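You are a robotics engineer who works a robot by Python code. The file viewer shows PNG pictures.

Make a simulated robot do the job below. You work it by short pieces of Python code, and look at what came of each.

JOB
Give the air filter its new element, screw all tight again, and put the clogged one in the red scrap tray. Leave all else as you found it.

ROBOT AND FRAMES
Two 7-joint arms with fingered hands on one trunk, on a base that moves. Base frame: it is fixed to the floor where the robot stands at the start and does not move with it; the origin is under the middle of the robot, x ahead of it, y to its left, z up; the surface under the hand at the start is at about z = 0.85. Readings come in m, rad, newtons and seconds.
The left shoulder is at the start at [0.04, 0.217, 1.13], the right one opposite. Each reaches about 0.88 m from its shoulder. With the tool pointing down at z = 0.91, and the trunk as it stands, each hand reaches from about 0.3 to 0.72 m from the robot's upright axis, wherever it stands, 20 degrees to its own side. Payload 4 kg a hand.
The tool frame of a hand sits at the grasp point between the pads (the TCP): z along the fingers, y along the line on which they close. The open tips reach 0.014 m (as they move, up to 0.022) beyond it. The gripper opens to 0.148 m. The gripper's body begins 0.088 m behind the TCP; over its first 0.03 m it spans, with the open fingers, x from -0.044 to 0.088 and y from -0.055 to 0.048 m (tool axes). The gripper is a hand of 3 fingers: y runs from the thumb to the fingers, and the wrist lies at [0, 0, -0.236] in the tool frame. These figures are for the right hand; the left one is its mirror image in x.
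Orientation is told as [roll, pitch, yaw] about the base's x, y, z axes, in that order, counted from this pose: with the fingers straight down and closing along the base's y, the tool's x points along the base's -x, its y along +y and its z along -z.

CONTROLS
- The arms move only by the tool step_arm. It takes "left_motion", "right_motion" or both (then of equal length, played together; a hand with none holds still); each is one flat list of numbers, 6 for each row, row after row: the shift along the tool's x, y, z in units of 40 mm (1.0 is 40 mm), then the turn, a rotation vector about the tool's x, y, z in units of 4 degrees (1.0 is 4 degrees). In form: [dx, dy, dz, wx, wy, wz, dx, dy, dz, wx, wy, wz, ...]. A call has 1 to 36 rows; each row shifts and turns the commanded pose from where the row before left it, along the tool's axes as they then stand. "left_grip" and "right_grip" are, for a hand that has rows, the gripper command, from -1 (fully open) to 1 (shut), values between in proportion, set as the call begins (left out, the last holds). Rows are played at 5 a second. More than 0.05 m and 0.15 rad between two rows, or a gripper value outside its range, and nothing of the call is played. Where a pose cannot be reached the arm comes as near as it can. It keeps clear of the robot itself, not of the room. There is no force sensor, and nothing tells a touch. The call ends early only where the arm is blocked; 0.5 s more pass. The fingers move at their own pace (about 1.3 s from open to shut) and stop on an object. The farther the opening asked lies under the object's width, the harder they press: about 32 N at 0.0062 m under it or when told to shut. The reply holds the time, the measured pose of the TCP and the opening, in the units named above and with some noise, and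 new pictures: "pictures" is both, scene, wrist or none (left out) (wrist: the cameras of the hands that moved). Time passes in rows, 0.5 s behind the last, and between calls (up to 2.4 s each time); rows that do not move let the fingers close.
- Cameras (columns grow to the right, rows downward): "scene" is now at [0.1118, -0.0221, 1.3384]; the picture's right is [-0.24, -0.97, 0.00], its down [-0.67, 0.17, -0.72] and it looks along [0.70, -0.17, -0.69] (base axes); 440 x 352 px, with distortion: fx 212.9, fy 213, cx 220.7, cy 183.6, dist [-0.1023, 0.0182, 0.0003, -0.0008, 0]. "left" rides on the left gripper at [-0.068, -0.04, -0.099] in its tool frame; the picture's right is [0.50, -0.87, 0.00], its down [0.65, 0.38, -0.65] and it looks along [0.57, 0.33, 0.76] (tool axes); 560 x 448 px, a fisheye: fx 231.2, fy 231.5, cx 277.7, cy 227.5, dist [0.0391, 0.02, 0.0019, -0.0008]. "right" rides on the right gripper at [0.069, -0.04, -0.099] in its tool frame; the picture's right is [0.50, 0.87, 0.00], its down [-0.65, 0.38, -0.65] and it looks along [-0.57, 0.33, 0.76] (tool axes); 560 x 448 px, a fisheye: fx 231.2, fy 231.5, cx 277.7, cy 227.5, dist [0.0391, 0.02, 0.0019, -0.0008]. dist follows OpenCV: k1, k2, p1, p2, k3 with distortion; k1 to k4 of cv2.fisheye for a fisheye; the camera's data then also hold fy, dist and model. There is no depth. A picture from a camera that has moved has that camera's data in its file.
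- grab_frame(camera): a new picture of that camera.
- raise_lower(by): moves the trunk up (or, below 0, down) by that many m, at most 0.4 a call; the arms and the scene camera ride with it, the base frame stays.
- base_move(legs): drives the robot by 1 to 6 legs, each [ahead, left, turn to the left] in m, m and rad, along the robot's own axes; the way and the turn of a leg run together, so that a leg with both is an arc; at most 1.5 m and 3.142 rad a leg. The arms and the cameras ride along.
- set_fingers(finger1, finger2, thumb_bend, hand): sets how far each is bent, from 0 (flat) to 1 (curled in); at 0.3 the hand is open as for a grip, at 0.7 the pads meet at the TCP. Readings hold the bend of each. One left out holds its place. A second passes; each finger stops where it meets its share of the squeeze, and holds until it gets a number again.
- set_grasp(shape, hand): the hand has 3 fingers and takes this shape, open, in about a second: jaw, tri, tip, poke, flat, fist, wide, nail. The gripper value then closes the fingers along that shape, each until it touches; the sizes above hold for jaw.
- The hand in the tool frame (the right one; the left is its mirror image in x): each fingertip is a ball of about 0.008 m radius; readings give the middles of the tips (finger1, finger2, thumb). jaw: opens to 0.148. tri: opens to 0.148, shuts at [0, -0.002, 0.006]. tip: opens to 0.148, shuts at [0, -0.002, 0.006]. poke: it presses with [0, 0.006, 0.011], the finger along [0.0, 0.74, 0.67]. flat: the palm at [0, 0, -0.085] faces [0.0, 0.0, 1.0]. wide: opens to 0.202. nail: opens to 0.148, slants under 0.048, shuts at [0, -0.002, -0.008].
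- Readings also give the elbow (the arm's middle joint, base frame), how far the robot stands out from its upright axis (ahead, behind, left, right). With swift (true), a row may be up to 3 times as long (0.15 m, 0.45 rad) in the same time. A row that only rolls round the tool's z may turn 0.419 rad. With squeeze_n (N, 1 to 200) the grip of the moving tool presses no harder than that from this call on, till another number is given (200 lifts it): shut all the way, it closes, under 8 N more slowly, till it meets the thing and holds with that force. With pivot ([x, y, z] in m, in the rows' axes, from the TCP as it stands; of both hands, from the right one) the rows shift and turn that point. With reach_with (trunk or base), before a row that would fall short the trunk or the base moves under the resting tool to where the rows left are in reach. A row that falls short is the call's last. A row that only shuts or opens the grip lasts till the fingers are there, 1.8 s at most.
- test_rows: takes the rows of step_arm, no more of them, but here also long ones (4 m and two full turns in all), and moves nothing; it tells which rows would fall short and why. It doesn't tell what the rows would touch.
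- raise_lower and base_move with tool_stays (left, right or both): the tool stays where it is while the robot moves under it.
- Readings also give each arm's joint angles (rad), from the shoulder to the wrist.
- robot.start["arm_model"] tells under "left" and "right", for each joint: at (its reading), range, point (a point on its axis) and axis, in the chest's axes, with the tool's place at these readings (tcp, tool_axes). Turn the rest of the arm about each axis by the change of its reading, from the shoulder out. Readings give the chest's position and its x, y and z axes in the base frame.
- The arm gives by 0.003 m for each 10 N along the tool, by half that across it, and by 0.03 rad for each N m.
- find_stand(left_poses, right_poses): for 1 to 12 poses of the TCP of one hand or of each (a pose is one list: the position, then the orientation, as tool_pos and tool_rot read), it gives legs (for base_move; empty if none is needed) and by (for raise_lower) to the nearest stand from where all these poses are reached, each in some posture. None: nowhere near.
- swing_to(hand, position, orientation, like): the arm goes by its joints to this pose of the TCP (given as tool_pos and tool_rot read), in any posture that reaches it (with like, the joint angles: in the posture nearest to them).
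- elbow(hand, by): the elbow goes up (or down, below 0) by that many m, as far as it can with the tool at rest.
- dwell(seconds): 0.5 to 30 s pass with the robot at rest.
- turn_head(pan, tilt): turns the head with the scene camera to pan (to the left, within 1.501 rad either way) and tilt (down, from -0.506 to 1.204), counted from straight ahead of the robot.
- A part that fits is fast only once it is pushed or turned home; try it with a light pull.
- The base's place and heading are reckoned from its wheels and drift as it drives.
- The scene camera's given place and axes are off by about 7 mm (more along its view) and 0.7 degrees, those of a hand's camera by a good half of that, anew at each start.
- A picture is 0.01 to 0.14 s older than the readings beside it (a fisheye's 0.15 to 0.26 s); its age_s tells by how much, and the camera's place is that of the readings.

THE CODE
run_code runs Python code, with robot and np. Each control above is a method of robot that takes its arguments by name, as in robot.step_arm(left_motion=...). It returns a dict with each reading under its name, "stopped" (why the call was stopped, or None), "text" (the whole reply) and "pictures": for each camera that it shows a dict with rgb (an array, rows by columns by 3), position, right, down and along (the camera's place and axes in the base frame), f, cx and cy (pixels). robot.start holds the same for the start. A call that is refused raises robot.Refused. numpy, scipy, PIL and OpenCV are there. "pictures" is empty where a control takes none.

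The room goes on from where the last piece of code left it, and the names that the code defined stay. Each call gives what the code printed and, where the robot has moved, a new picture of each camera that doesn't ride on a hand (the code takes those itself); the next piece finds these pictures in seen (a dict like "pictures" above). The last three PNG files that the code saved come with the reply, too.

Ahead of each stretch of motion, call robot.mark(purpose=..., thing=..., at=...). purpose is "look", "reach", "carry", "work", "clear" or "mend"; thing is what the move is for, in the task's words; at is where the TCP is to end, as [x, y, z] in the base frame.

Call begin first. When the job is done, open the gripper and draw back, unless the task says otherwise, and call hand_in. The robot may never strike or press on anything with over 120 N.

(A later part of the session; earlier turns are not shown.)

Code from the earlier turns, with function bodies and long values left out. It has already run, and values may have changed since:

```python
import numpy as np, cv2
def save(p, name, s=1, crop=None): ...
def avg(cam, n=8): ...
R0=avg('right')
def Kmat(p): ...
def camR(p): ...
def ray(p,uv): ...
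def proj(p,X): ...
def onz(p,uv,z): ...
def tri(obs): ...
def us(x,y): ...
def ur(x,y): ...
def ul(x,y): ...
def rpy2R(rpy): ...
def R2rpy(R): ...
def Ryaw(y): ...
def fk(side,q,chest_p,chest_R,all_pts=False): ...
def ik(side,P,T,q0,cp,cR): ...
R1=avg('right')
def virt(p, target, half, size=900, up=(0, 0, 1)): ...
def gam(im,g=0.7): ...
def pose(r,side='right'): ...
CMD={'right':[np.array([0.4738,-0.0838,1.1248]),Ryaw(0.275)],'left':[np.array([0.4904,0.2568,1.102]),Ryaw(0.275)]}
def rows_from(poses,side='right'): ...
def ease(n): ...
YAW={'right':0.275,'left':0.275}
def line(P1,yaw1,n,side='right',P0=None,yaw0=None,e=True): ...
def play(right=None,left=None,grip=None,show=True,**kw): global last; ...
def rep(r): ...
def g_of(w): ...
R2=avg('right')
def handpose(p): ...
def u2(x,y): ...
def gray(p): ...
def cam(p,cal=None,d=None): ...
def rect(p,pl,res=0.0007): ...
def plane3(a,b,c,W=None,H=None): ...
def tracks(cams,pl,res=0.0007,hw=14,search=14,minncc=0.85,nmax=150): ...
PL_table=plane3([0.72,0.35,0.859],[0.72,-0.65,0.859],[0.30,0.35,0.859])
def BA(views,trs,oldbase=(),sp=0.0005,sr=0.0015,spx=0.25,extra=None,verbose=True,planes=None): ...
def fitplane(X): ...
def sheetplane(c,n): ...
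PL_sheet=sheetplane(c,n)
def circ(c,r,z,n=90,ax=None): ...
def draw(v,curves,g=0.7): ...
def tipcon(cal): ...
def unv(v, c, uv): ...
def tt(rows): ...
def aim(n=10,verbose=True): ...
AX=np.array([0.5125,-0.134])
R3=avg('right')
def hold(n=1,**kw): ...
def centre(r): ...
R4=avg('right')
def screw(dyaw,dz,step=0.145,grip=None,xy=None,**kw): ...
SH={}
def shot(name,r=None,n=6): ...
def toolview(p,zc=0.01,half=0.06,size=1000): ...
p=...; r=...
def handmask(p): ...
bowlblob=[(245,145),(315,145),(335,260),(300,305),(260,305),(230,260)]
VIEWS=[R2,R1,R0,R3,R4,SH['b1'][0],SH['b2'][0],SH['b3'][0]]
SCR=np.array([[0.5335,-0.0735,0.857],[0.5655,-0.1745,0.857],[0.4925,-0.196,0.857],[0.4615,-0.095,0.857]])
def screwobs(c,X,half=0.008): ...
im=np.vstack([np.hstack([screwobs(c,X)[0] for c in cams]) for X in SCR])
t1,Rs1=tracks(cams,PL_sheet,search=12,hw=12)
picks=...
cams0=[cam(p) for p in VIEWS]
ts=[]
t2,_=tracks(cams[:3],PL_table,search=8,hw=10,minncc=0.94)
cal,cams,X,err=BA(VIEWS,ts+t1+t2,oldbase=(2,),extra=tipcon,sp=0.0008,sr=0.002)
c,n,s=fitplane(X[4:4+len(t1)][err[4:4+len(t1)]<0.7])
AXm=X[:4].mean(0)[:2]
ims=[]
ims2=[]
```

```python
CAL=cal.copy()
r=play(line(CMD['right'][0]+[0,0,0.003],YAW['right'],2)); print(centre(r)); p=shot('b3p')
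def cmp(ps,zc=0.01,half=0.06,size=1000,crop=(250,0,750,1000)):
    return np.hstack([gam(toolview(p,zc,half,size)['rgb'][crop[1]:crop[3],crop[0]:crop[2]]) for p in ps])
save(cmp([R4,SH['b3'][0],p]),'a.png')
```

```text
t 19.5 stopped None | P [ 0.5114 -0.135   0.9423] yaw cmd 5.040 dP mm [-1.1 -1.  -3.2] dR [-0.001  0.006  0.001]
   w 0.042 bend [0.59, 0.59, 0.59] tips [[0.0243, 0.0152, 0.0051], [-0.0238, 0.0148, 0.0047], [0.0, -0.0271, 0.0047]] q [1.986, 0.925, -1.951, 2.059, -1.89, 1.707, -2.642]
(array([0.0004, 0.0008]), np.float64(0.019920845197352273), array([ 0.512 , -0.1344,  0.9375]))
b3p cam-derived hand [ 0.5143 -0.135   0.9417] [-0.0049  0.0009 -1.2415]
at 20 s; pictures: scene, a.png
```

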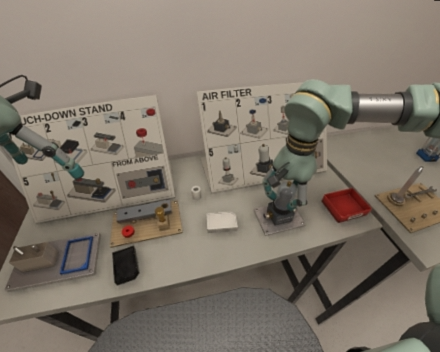

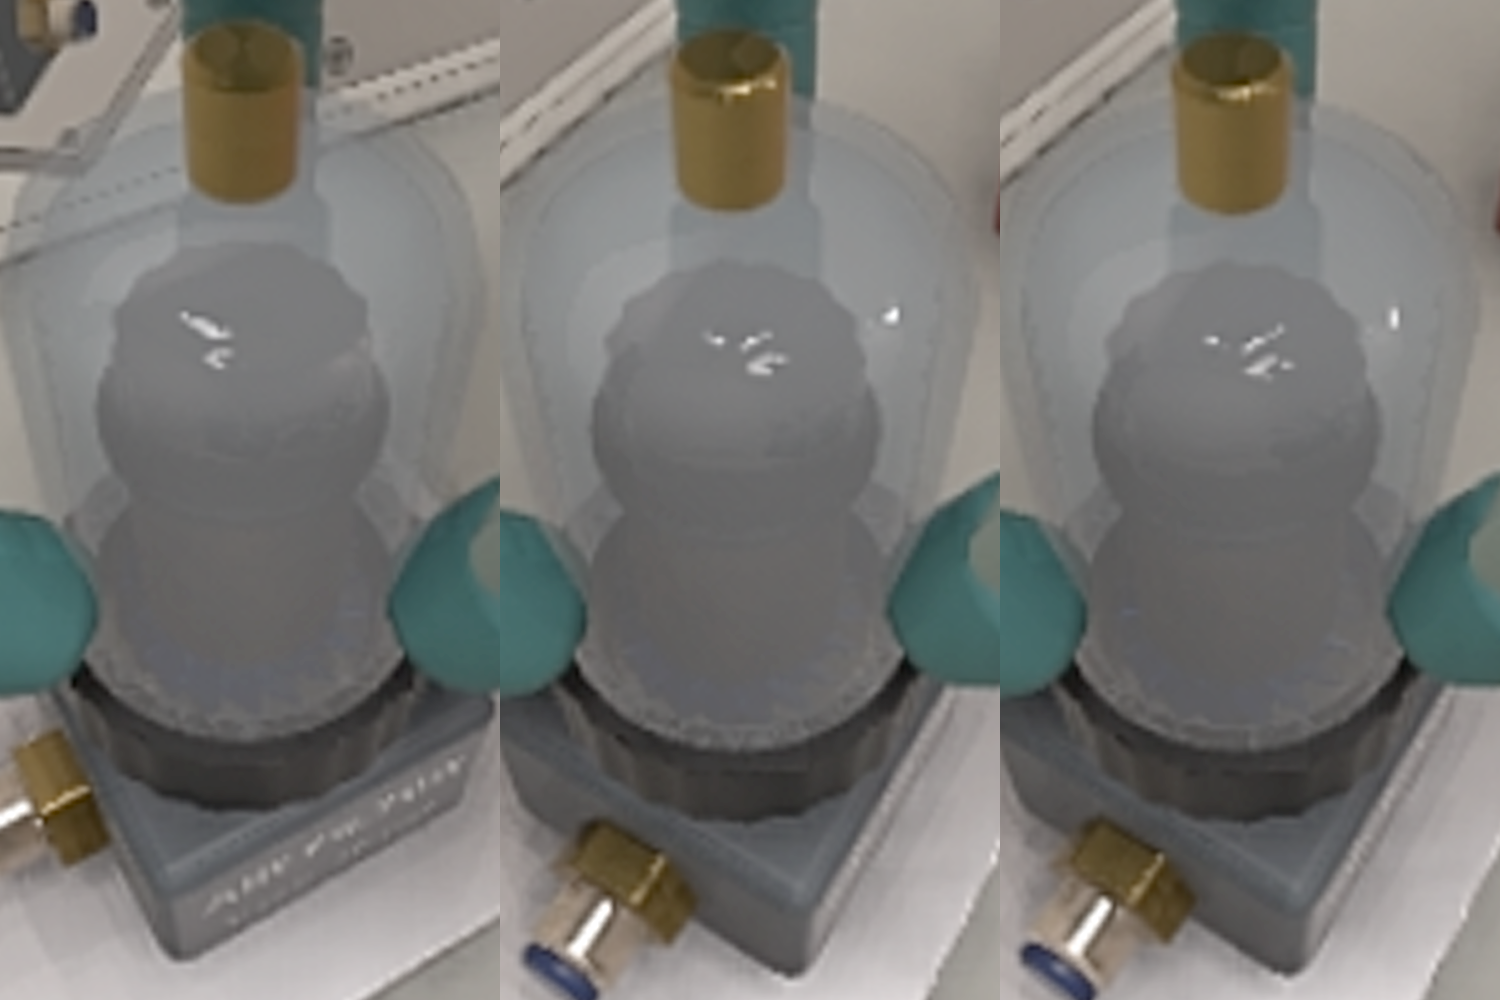

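```python
def rewind(yaw_to,w_open,**kw):
    P0=CMD['right'][0].copy(); y0=YAW['right']; n=int(np.ceil(abs(yaw_to-y0)/0.41))
    return play([(P0,y0)]+line(P0,yaw_to,n,e=False),grip=g_of(w_open),**kw)
TURN={'bowl':5.79}
robot.mark(purpose='work',thing='unscrew the bowl (wind back and grip anew)',at=[*AX,0.9455])
r=rewind(-0.75,0.068)
p=shot('b4o')
r=hold(grip=1.0); print(centre(r)); p=shot('b4')
save(cmp([R4,SH['b4o'][0],p]),'a.png')
```

```text
t 24.2 stopped None | P [ 0.5124 -0.1341  0.9451] yaw cmd -0.750 dP mm [-0.1 -0.1 -0.4] dR [-0.002 -0.002  0.   ]
   w 0.0679 bend [0.52, 0.52, 0.51] tips [[0.0362, 0.0207, 0.0059], [-0.0359, 0.0213, 0.0057], [-0.0003, -0.0421, 0.006]] q [1.433, 0.932, -1.223, 2.065, -2.37, 2.29, 2.883]
b4o cam-derived hand [ 0.513  -0.1348  0.9441] [-0.0001  0.0002 -0.7509]
t 26.6 stopped None | P [ 0.5131 -0.1341  0.9439] yaw cmd -0.750 dP mm [ 0.6 -0.1 -1.6] dR [ 0.001 -0.001  0.001]
   w 0.044 bend [0.6, 0.59, 0.58] tips [[0.0244, 0.0139, 0.005], [-0.0237, 0.0141, 0.0052], [0.0009, -0.027, 0.005]] q [1.433, 0.934, -1.222, 2.065, -2.368, 2.288, 2.883]
(array([0.0003, 0.0005]), np.float64(0.019556034358413632), array([ 0.5133, -0.1335,  0.9388]))
b4 cam-derived hand [ 0.5138 -0.1341  0.9429] [ 0.0015  0.0001 -0.7479]
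at 27 s; pictures: scene, a.png
```

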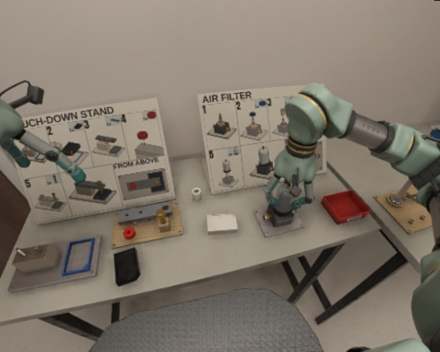

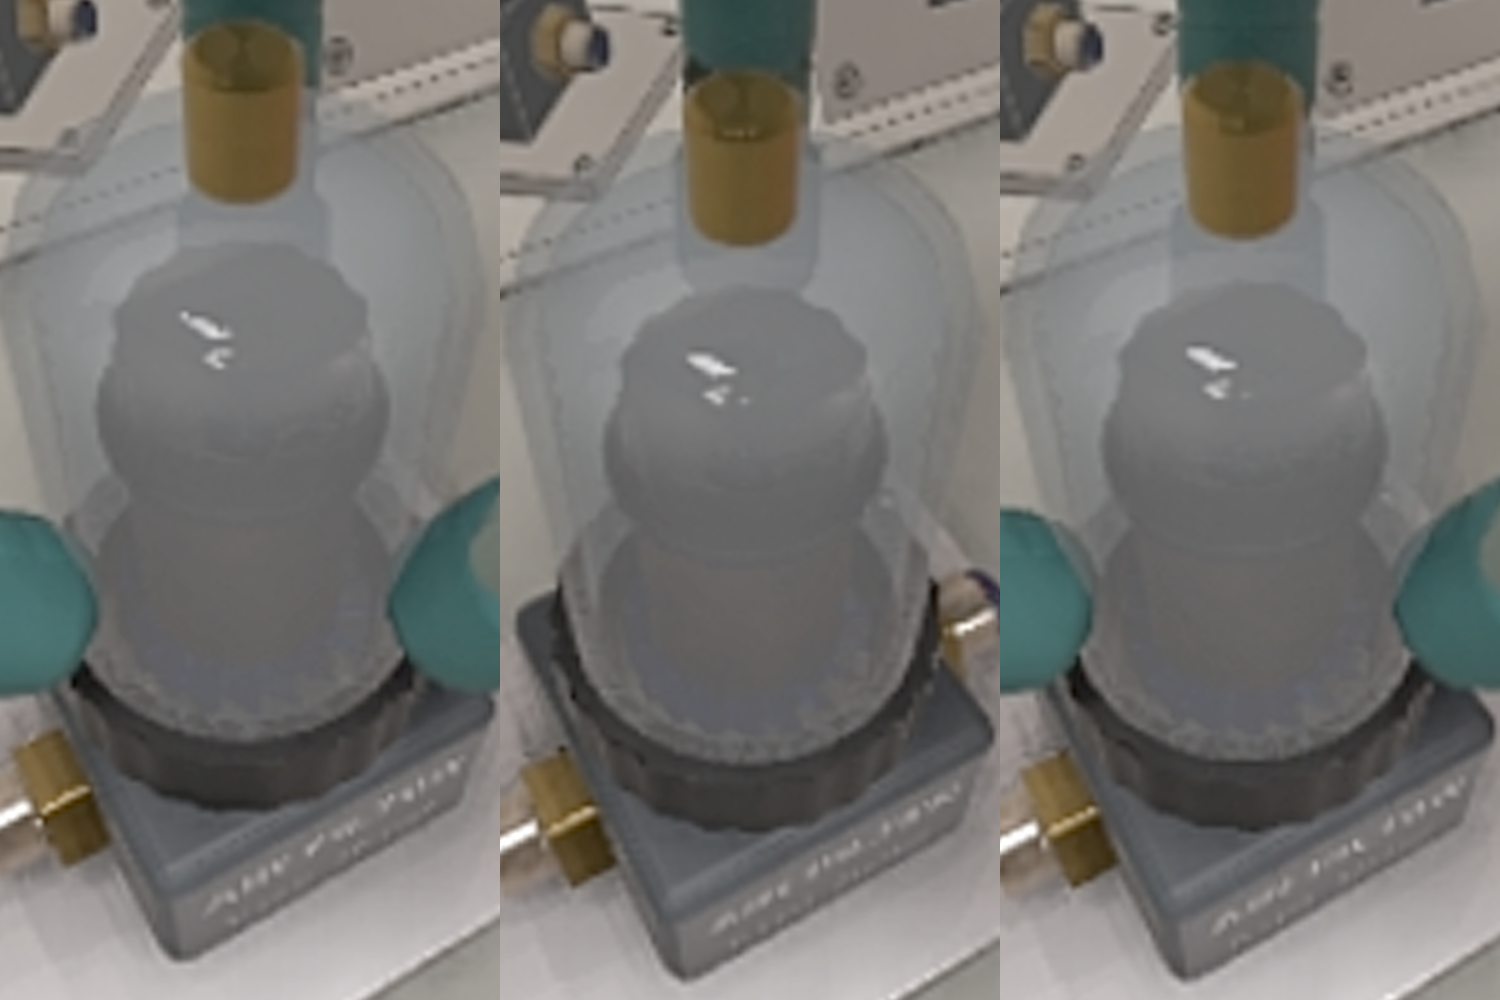

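```python
robot.mark(purpose='work',thing='unscrew the bowl',at=[*AX,0.949])
r=screw(2.9,0.003); TURN['bowl']+=2.9; print(centre(r)); p=shot('b5')
save(cmp([SH['b4'][0],SH['b2'][0],p]),'a.png')
```

```text
t 31.2 stopped None | P [ 0.513  -0.1353  0.9447] yaw cmd 2.150 dP mm [ 0.5 -1.3 -3.8] dR [-0.001  0.004  0.004]
   w 0.0441 bend [0.6, 0.59, 0.58] tips [[0.0244, 0.0139, 0.005], [-0.0237, 0.0141, 0.0052], [0.0002, -0.0282, 0.0053]] q [1.745, 0.958, -1.637, 2.063, -2.077, 1.937, 0.164]
(array([ 0.0003, -0.0002]), np.float64(0.01995331999558274), array([ 0.5133, -0.1354,  0.9395]))
b5 cam-derived hand [ 0.5138 -0.1341  0.9433] [ 0.0019 -0.0016  2.1556]
at 31 s; pictures: scene, a.png
```

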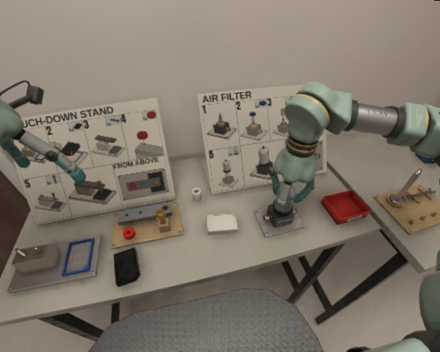

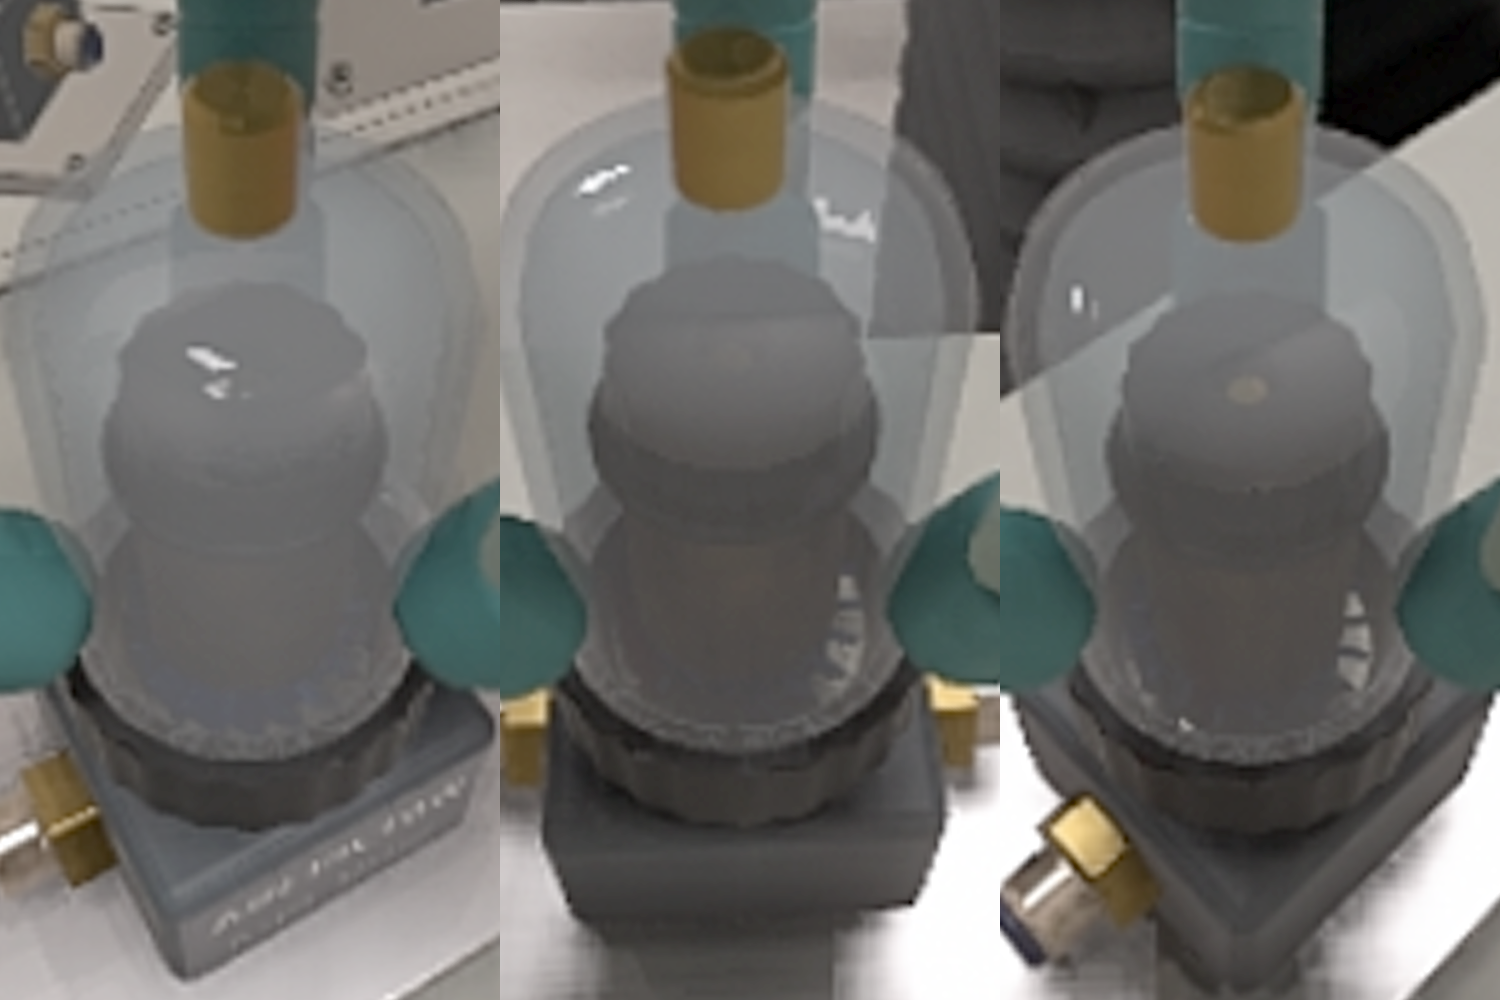

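```python
r=screw(2.9,0.0007); TURN['bowl']+=2.9; print(centre(r)); p=shot('b6')
save(cmp([SH['b3'][0],SH['b5'][0],p]),'a.png')
```

```text
t 35.8 stopped None | P [ 0.5122 -0.1339  0.9466] yaw cmd 5.050 dP mm [-0.3  0.1 -2.6] dR [-0.002  0.003  0.004]
   w 0.0439 bend [0.6, 0.6, 0.58] tips [[0.0244, 0.0139, 0.005], [-0.0237, 0.0141, 0.0052], [0.0002, -0.0282, 0.0053]] q [1.983, 0.925, -1.951, 2.063, -1.895, 1.698, -2.649]
(array([ 0.0003, -0.0002]), np.float64(0.01995331999558274), array([ 0.5119, -0.1337,  0.9414]))
b6 cam-derived hand [ 0.5136 -0.1356  0.946 ] [-0.0018  0.0009 -1.2308]
at 36 s; pictures: scene, a.png
```

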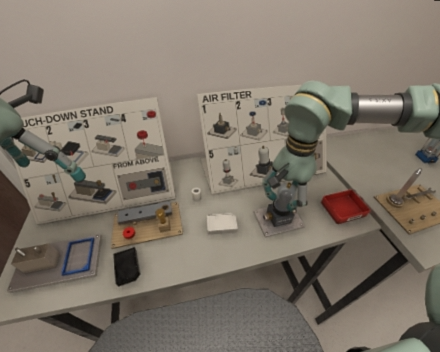

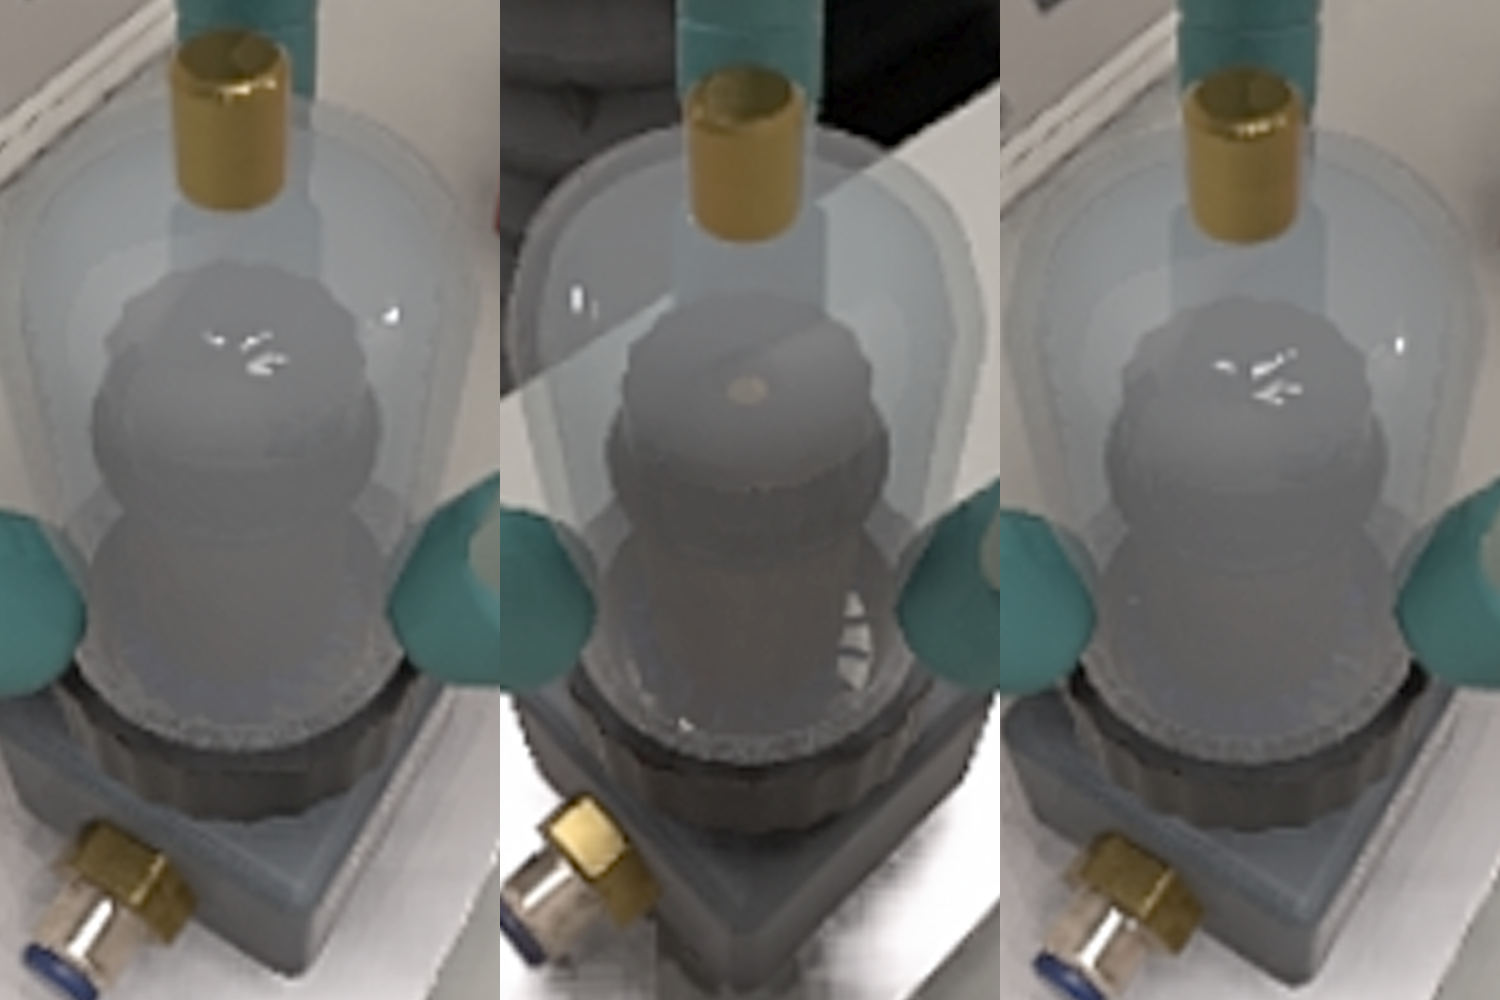

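```python
def rewind(yaw_to,w_open,z=None,**kw):
    P0=CMD['right'][0].copy(); y0=YAW['right']; n=int(np.ceil(abs(yaw_to-y0)/0.41))
    if z is not None: P0[2]=z
    return play([(P0,y0),(P0,y0)]+line(P0,yaw_to,n,P0=P0,e=False),grip=g_of(w_open),**kw)
robot.mark(purpose='work',thing='unscrew the bowl (wind back and grip anew)',at=[*AX,0.9455])
r=rewind(-0.75,0.068,z=0.9455)
r=hold(grip=1.0); print(centre(r)); p=shot('b7')
robot.mark(purpose='work',thing='unscrew the bowl',at=[*AX,0.949])
r=screw(2.9,0.004); TURN['bowl']+=2.9; print(centre(r)); p=shot('b8')
save(cmp([SH['b4'][0],SH['b7'][0],SH['b5'][0],p]),'a.png')
```

```text
t 39.8 stopped None | P [ 0.513  -0.1346  0.9452] yaw cmd -0.750 dP mm [ 0.5 -0.6 -0.3] dR [0.001 0.001 0.004]
   w 0.0678 bend [0.52, 0.52, 0.52] tips [[0.0373, 0.0206, 0.0068], [-0.0365, 0.0219, 0.0064], [-0.0003, -0.0421, 0.0066]] q [1.403, 0.927, -1.192, 2.065, -2.398, 2.314, 2.861]
t 41.5 stopped None | P [ 0.5115 -0.1345  0.9449] yaw cmd -0.750 dP mm [-1.  -0.5 -0.6] dR [-0.001  0.001  0.007]
   w 0.0419 bend [0.59, 0.59, 0.59] tips [[0.0243, 0.0141, 0.0057], [-0.0254, 0.0154, 0.0047], [-0.0003, -0.027, 0.005]] q [1.401, 0.929, -1.194, 2.065, -2.398, 2.314, 2.861]
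(array([-0.0009,  0.0013]), np.float64(0.020279099037959932), array([ 0.513 , -0.1342,  0.9398]))
b7 cam-derived hand [ 0.513  -0.1349  0.9435] [-0.0022  0.0013 -0.7427]
t 46.2 stopped None | P [ 0.5139 -0.1333  0.9466] yaw cmd 2.150 dP mm [ 1.4  0.7 -2.9] dR [-0.004  0.     0.008]
   w 0.0419 bend [0.6, 0.59, 0.59] tips [[0.0243, 0.0141, 0.0057], [-0.0247, 0.0141, 0.0042], [-0.0003, -0.027, 0.005]] q [1.726, 0.956, -1.625, 2.065, -2.094, 1.943, 0.162]
(array([-0.0002,  0.0009]), np.float64(0.019852369299541834), array([ 0.5131, -0.1336,  0.9416]))
b8 cam-derived hand [ 0.5148 -0.1347  0.9463] [0.0002 0.0013 2.1583]
at 46 s; pictures: scene, a.png
```

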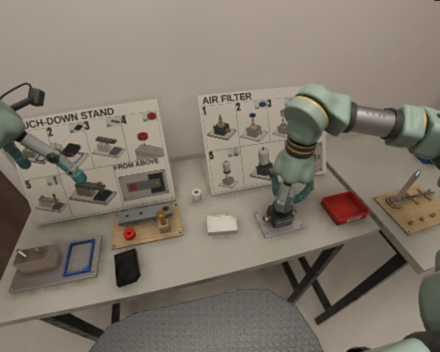

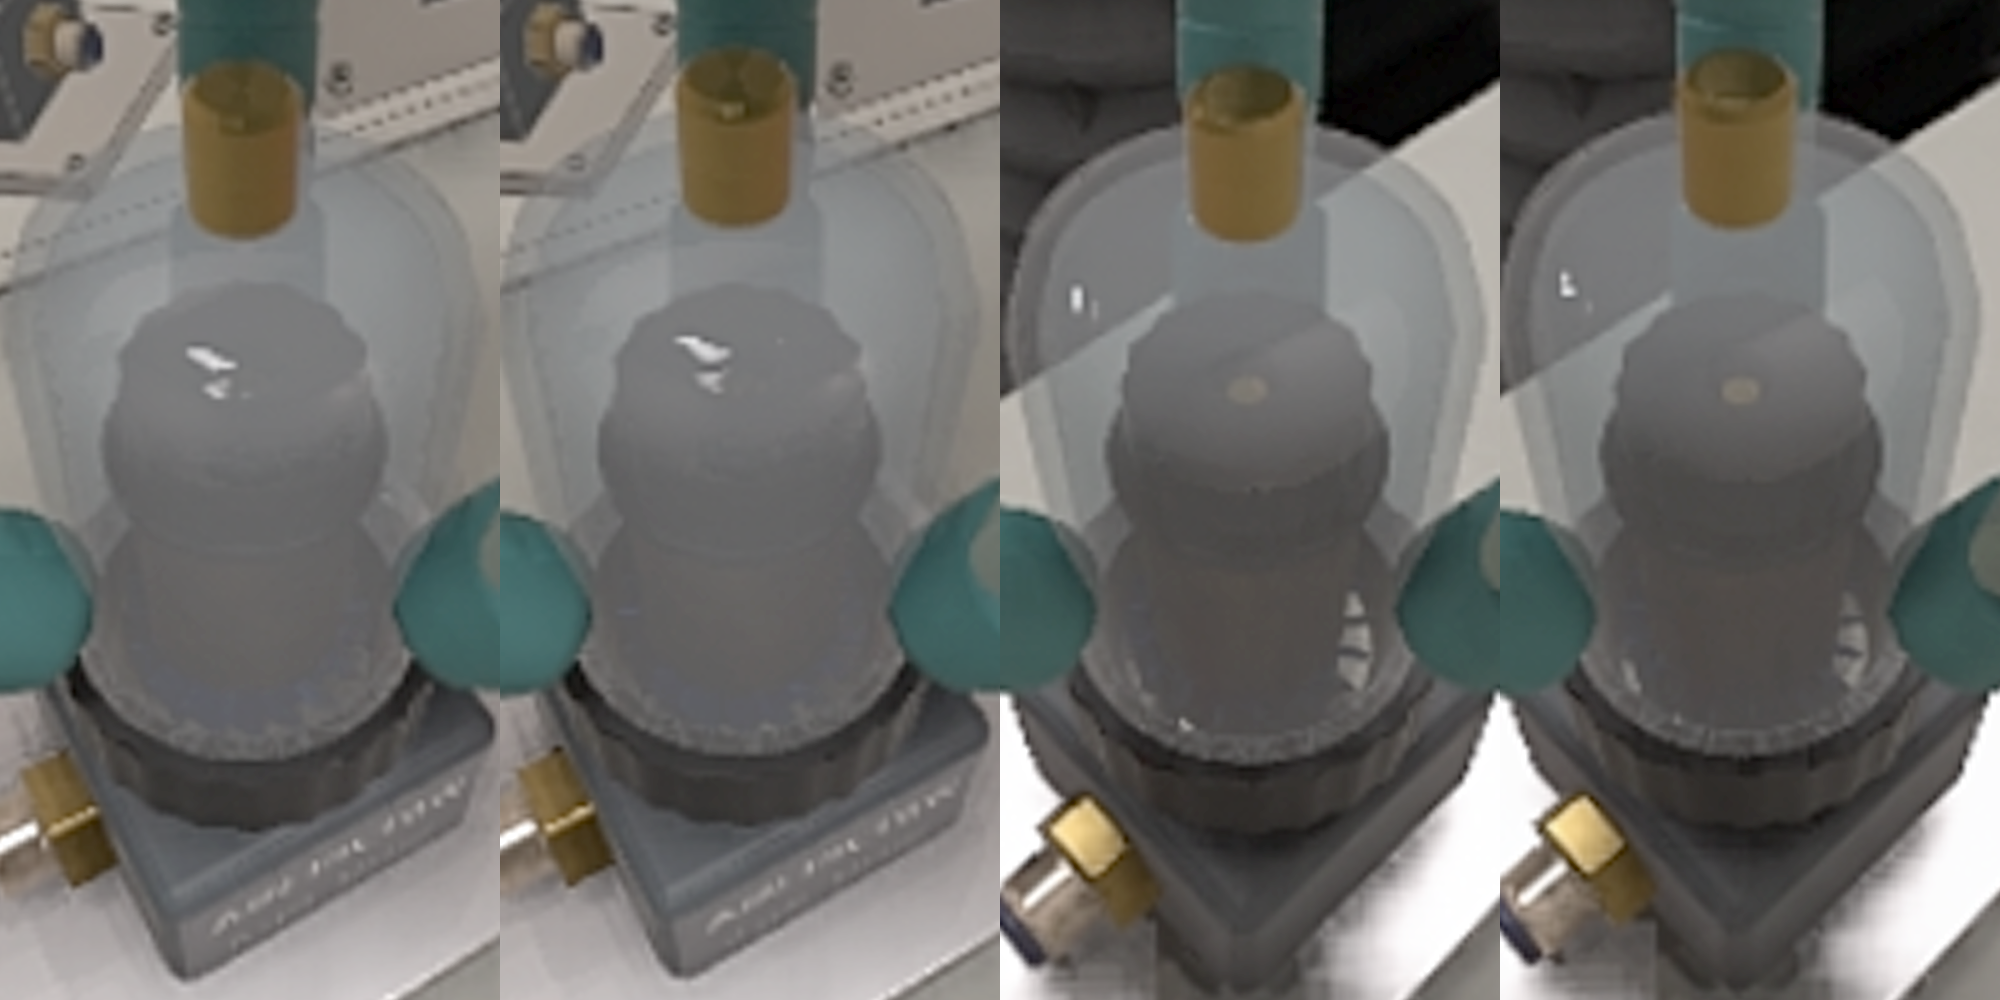

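```python
r=screw(2.9,0.0007); TURN['bowl']+=2.9; print(centre(r)); p=shot('b9')
save(cmp([SH['b6'][0],SH['b8'][0],p]),'a.png')
```

```text
t 51.0 stopped None | P [ 0.5124 -0.1341  0.9464] yaw cmd 5.050 dP mm [-0.1 -0.1 -3.8] dR [0.001 0.003 0.003]
   w 0.0414 bend [0.6, 0.59, 0.59] tips [[0.0243, 0.0141, 0.0057], [-0.0247, 0.0141, 0.0042], [-0.0003, -0.027, 0.005]] q [1.965, 0.929, -1.941, 2.063, -1.906, 1.702, -2.649]
(array([-0.0002,  0.0009]), np.float64(0.019852369299541834), array([ 0.5133, -0.134 ,  0.9414]))
b9 cam-derived hand [ 0.5126 -0.1353  0.9458] [-0.0035  0.004  -1.2282]
at 51 s; pictures: scene, a.png
```

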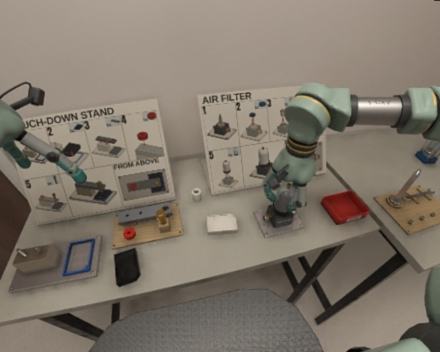

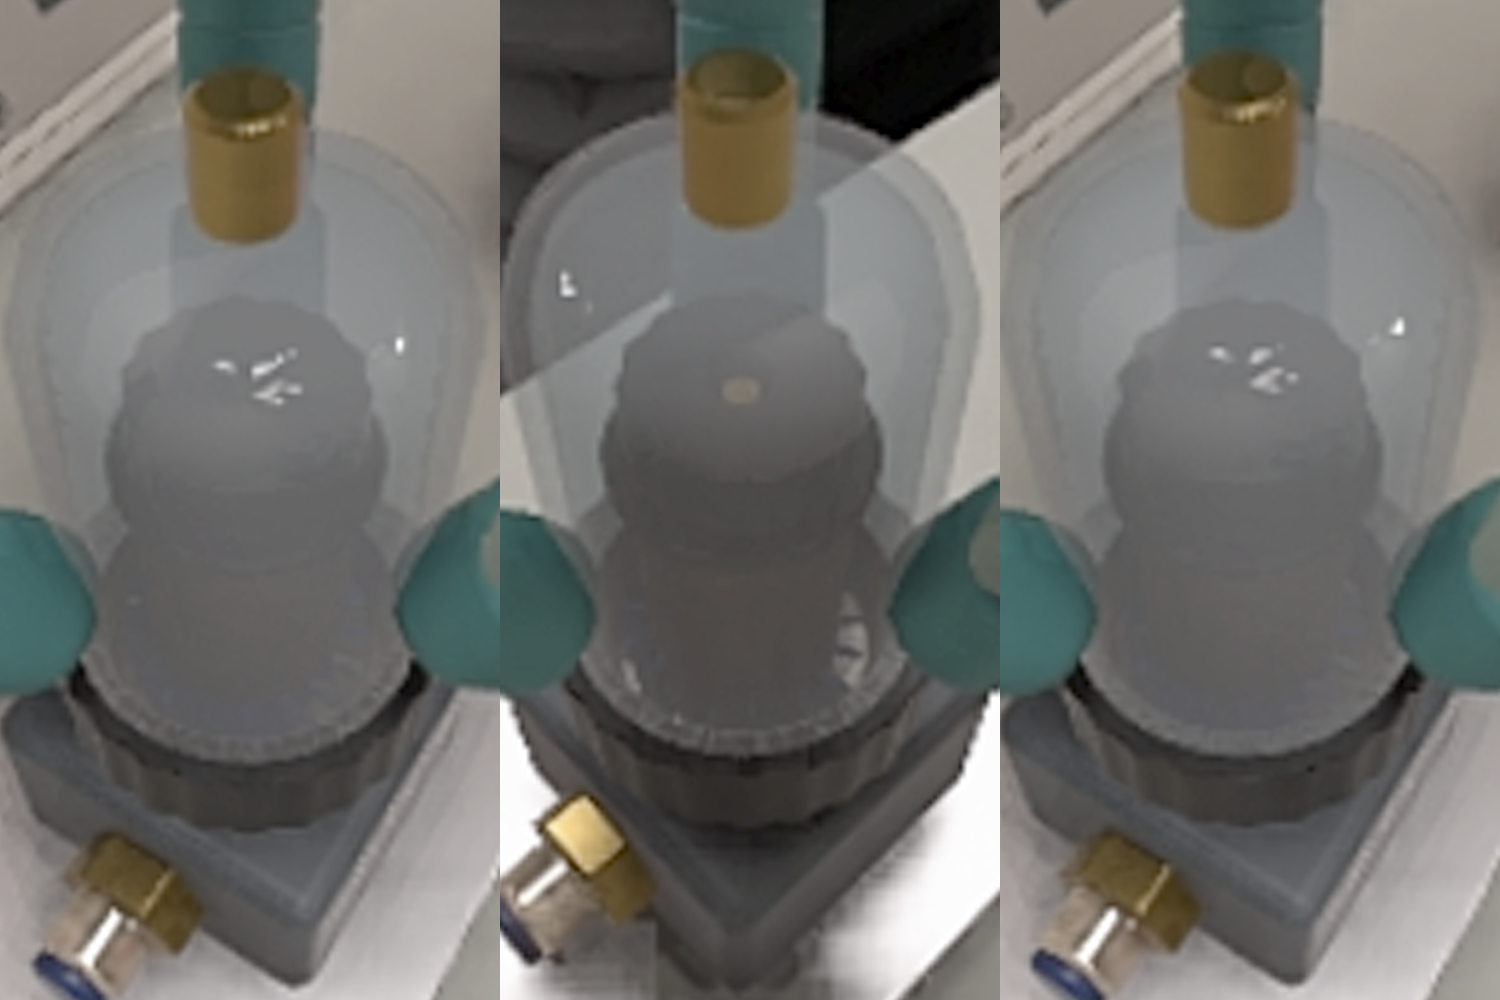

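```python
robot.mark(purpose='work',thing='unscrew the bowl (wind back and grip anew)',at=[*AX,0.9455])
r=rewind(-0.75,0.068,z=0.9455)
r=hold(grip=1.0); print(centre(r)); p=shot('b10')
robot.mark(purpose='work',thing='unscrew the bowl',at=[*AX,0.949])
r=screw(2.9,0.004); TURN['bowl']+=2.9; print(centre(r)); p=shot('b11')
save(cmp([SH['b7'][0],SH['b10'][0],SH['b8'][0],p]),'a.png')
```

```text
t 55.0 stopped None | P [ 0.5129 -0.1339  0.9448] yaw cmd -0.750 dP mm [ 0.4  0.1 -0.7] dR [-0.003  0.001  0.007]
   w 0.0681 bend [0.52, 0.52, 0.51] tips [[0.0363, 0.0205, 0.0063], [-0.0359, 0.0208, 0.0061], [-0.0004, -0.0424, 0.0063]] q [1.431, 0.93, -1.225, 2.063, -2.372, 2.288, 2.876]
t 56.7 stopped None | P [ 0.5123 -0.1337  0.9438] yaw cmd -0.750 dP mm [-0.2  0.3 -1.7] dR [-0.001 -0.     0.011]
   w 0.0431 bend [0.6, 0.59, 0.59] tips [[0.0243, 0.0141, 0.0054], [-0.0247, 0.0156, 0.0046], [0.0006, -0.0266, 0.0049]] q [1.429, 0.932, -1.225, 2.065, -2.372, 2.286, 2.876]
(array([-0.0006,  0.0014]), np.float64(0.019983049617539526), array([ 0.5137, -0.1331,  0.9388]))
b10 cam-derived hand [ 0.5128 -0.1344  0.9432] [-0.0012 -0.0006 -0.7412]
t 61.3 stopped None | P [ 0.5121 -0.1348  0.9478] yaw cmd 2.150 dP mm [-0.4 -0.8 -1.7] dR [-0.001  0.004  0.004]
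   w 0.0428 bend [0.6, 0.59, 0.59] tips [[0.0243, 0.0141, 0.0054], [-0.0247, 0.0156, 0.0046], [0.0006, -0.0266, 0.0049]] q [1.747, 0.956, -1.641, 2.059, -2.077, 1.937, 0.164]
(array([-0.0006,  0.0014]), np.float64(0.019983049617539526), array([ 0.5106, -0.135 ,  0.9428]))
b11 cam-derived hand [ 0.5143 -0.1354  0.9467] [0.0022 0.0008 2.1547]
at 61 s; pictures: scene, a.png
```

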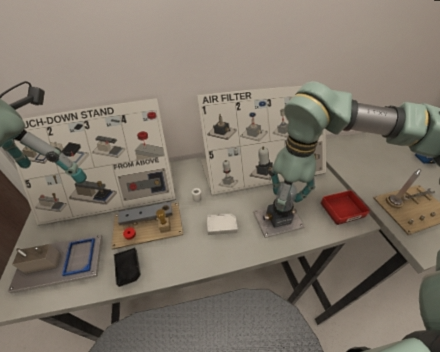

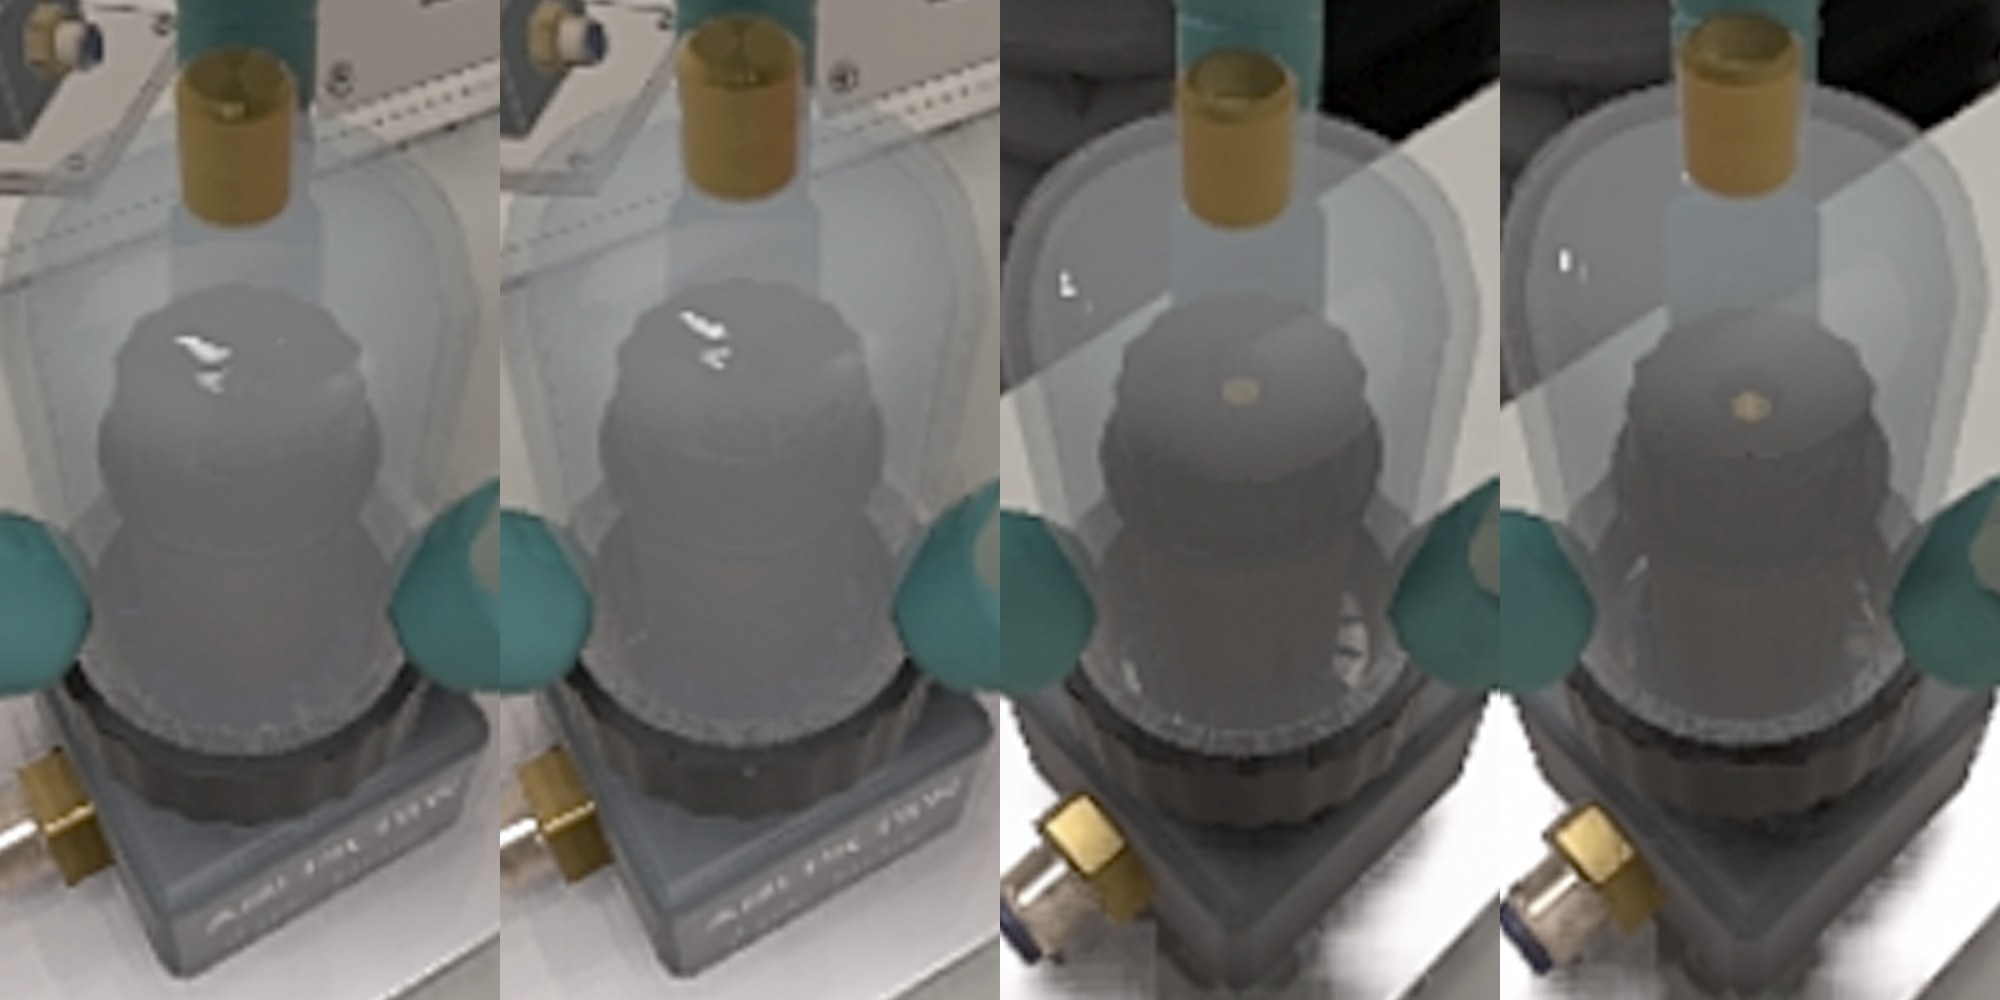

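```python
robot.mark(purpose='carry',thing='bowl (lift it off)',at=[*AX,1.025])
P0=CMD['right'][0].copy()
r=play([(P0+[0,0,d],YAW['right']) for d in (0.002,0.005,0.009)]); p=shot('b12')
lag=CMD['right'][0][2]-r['right_tool_pos'][2]
if lag<0.0035:
    r=play(line([*AX,1.025],YAW['right'],7)); p2=shot('b13')
    save(cmp([SH['b11'][0],p]),'a.png'); save(p2,'r.png',2)
else: save(cmp([SH['b11'][0],p]),'a.png')
```

```text
t 62.4 stopped None | P [ 0.511  -0.1339  0.9578] yaw cmd 2.150 dP mm [-1.5  0.1 -0.7] dR [-0.002  0.003  0.   ]
   w 0.0419 bend [0.6, 0.6, 0.59] tips [[0.0233, 0.0122, 0.0051], [-0.0231, 0.0156, 0.0049], [0.0002, -0.0265, 0.0047]] q [1.768, 0.955, -1.635, 2.056, -2.065, 1.958, 0.154]
b12 cam-derived hand [ 0.5127 -0.1344  0.9571] [0.0017 0.001  2.1528]
t 65.0 stopped None | P [ 0.5138 -0.1347  1.0218] yaw cmd 2.150 dP mm [ 1.3 -0.7 -3.2] dR [-0.002  0.003  0.   ]
   w 0.0421 bend [0.6, 0.6, 0.59] tips [[0.0239, 0.0128, 0.0048], [-0.0234, 0.0141, 0.0047], [0.0002, -0.0265, 0.0047]] q [1.934, 0.927, -1.618, 1.983, -1.995, 2.11, 0.042]
b13 cam-derived hand [ 0.5142 -0.1346  1.0216] [0.0019 0.0015 2.1536]
at 65 s; pictures: scene, a.png, r.png
```

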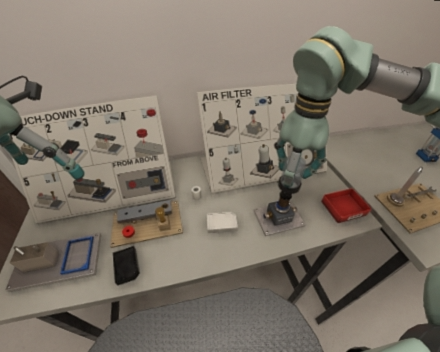

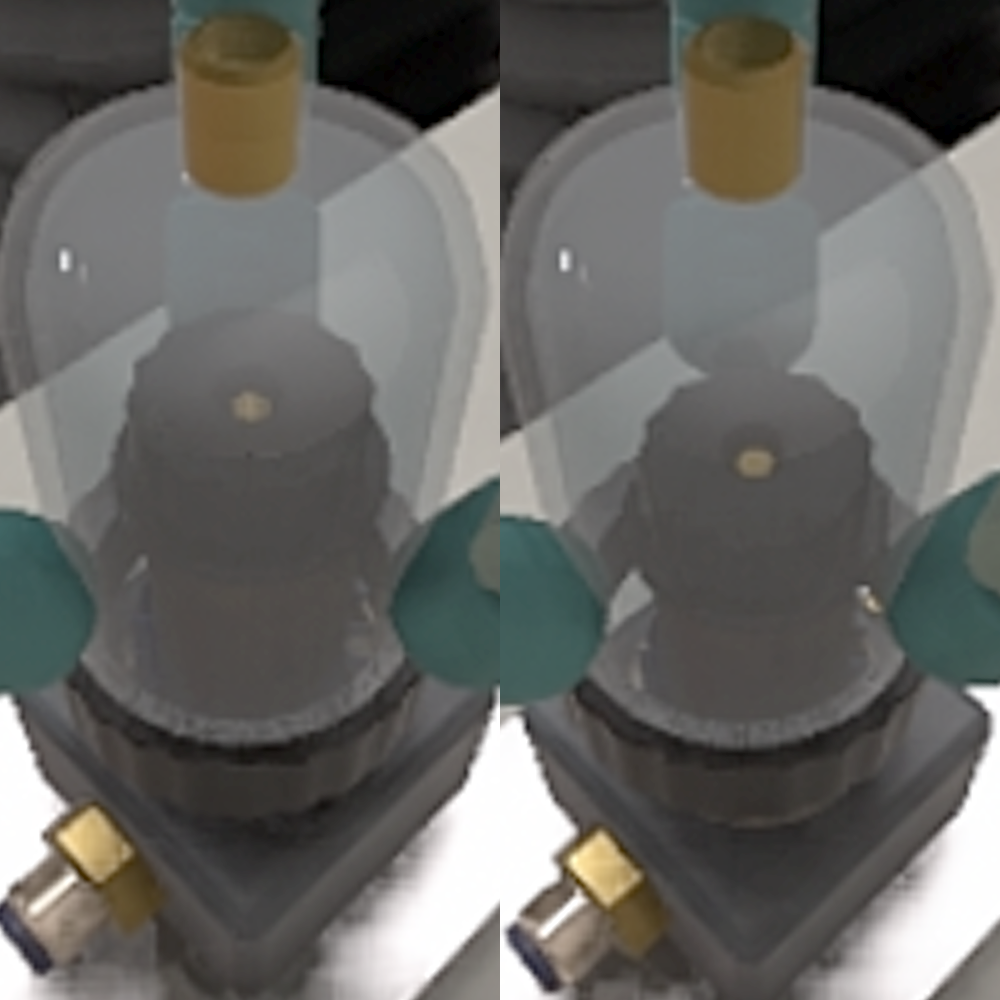

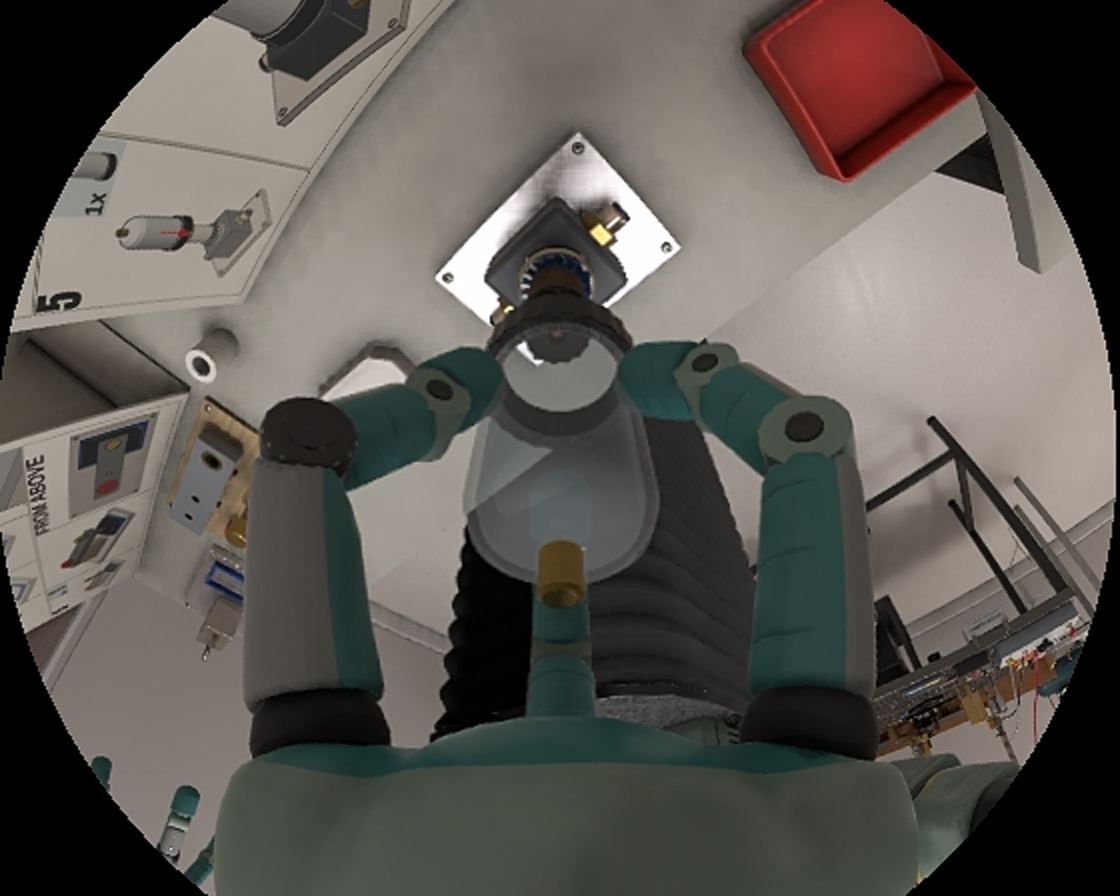

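```python
for k in SH:
    if k.startswith('b'): SH[k][0]['w']=0.042; SH[k][0]['blob']=bowlblob
pb=SH['b13'][0]
VIEWS=VIEWS[:8]+[pb]
cams_=cams+[cam(pb)]
im=np.hstack([screwobs(cams_[8],X_)[0] for X_ in X[:4]]); save(gam(im),'b.png',2.5); Xs=X[:4].copy()
v=virt(cams_[8],[*AXm,0.92],0.06,900); save(draw(v,[],0.6),'a.png')
def topmap(c,z=0.85,x0=0.76,y0=0.22,W=0.66,H=0.42,res=0.0005):
    a,b=np.meshgrid(np.arange(int(W/res))*res,np.arange(int(H/res))*res)
    G=np.stack([x0-b,y0-a,np.full_like(a,z)],-1); uv=proj(c,G.reshape(-1,3)).reshape(*a.shape,2).astype(np.float32)
    im=gam(cv2.remap(c['rgb'],uv[...,0],uv[...,1],cv2.INTER_CUBIC)).copy()
    for x in np.arange(0.35,0.76,0.05):
        k=int((x0-x)/res); cv2.line(im,(0,k),(im.shape[1],k),(0,160,255),1); cv2.putText(im,'%.2f'%x,(2,k-2),0,0.5,(0,0,255),1)
    for y in np.arange(-0.4,0.21,0.05):
        k=int((y0-y)/res); cv2.line(im,(k,0),(k,im.shape[0]),(0,160,255),1); cv2.putText(im,'%.2f'%y,(k+2,12),0,0.5,(0,0,255),1)
    return im
save(np.vstack([topmap(cams_[1]),topmap(cams_[8])]),'c.png')
```

```text
at 65 s; pictures: b.png, a.png, c.png
```

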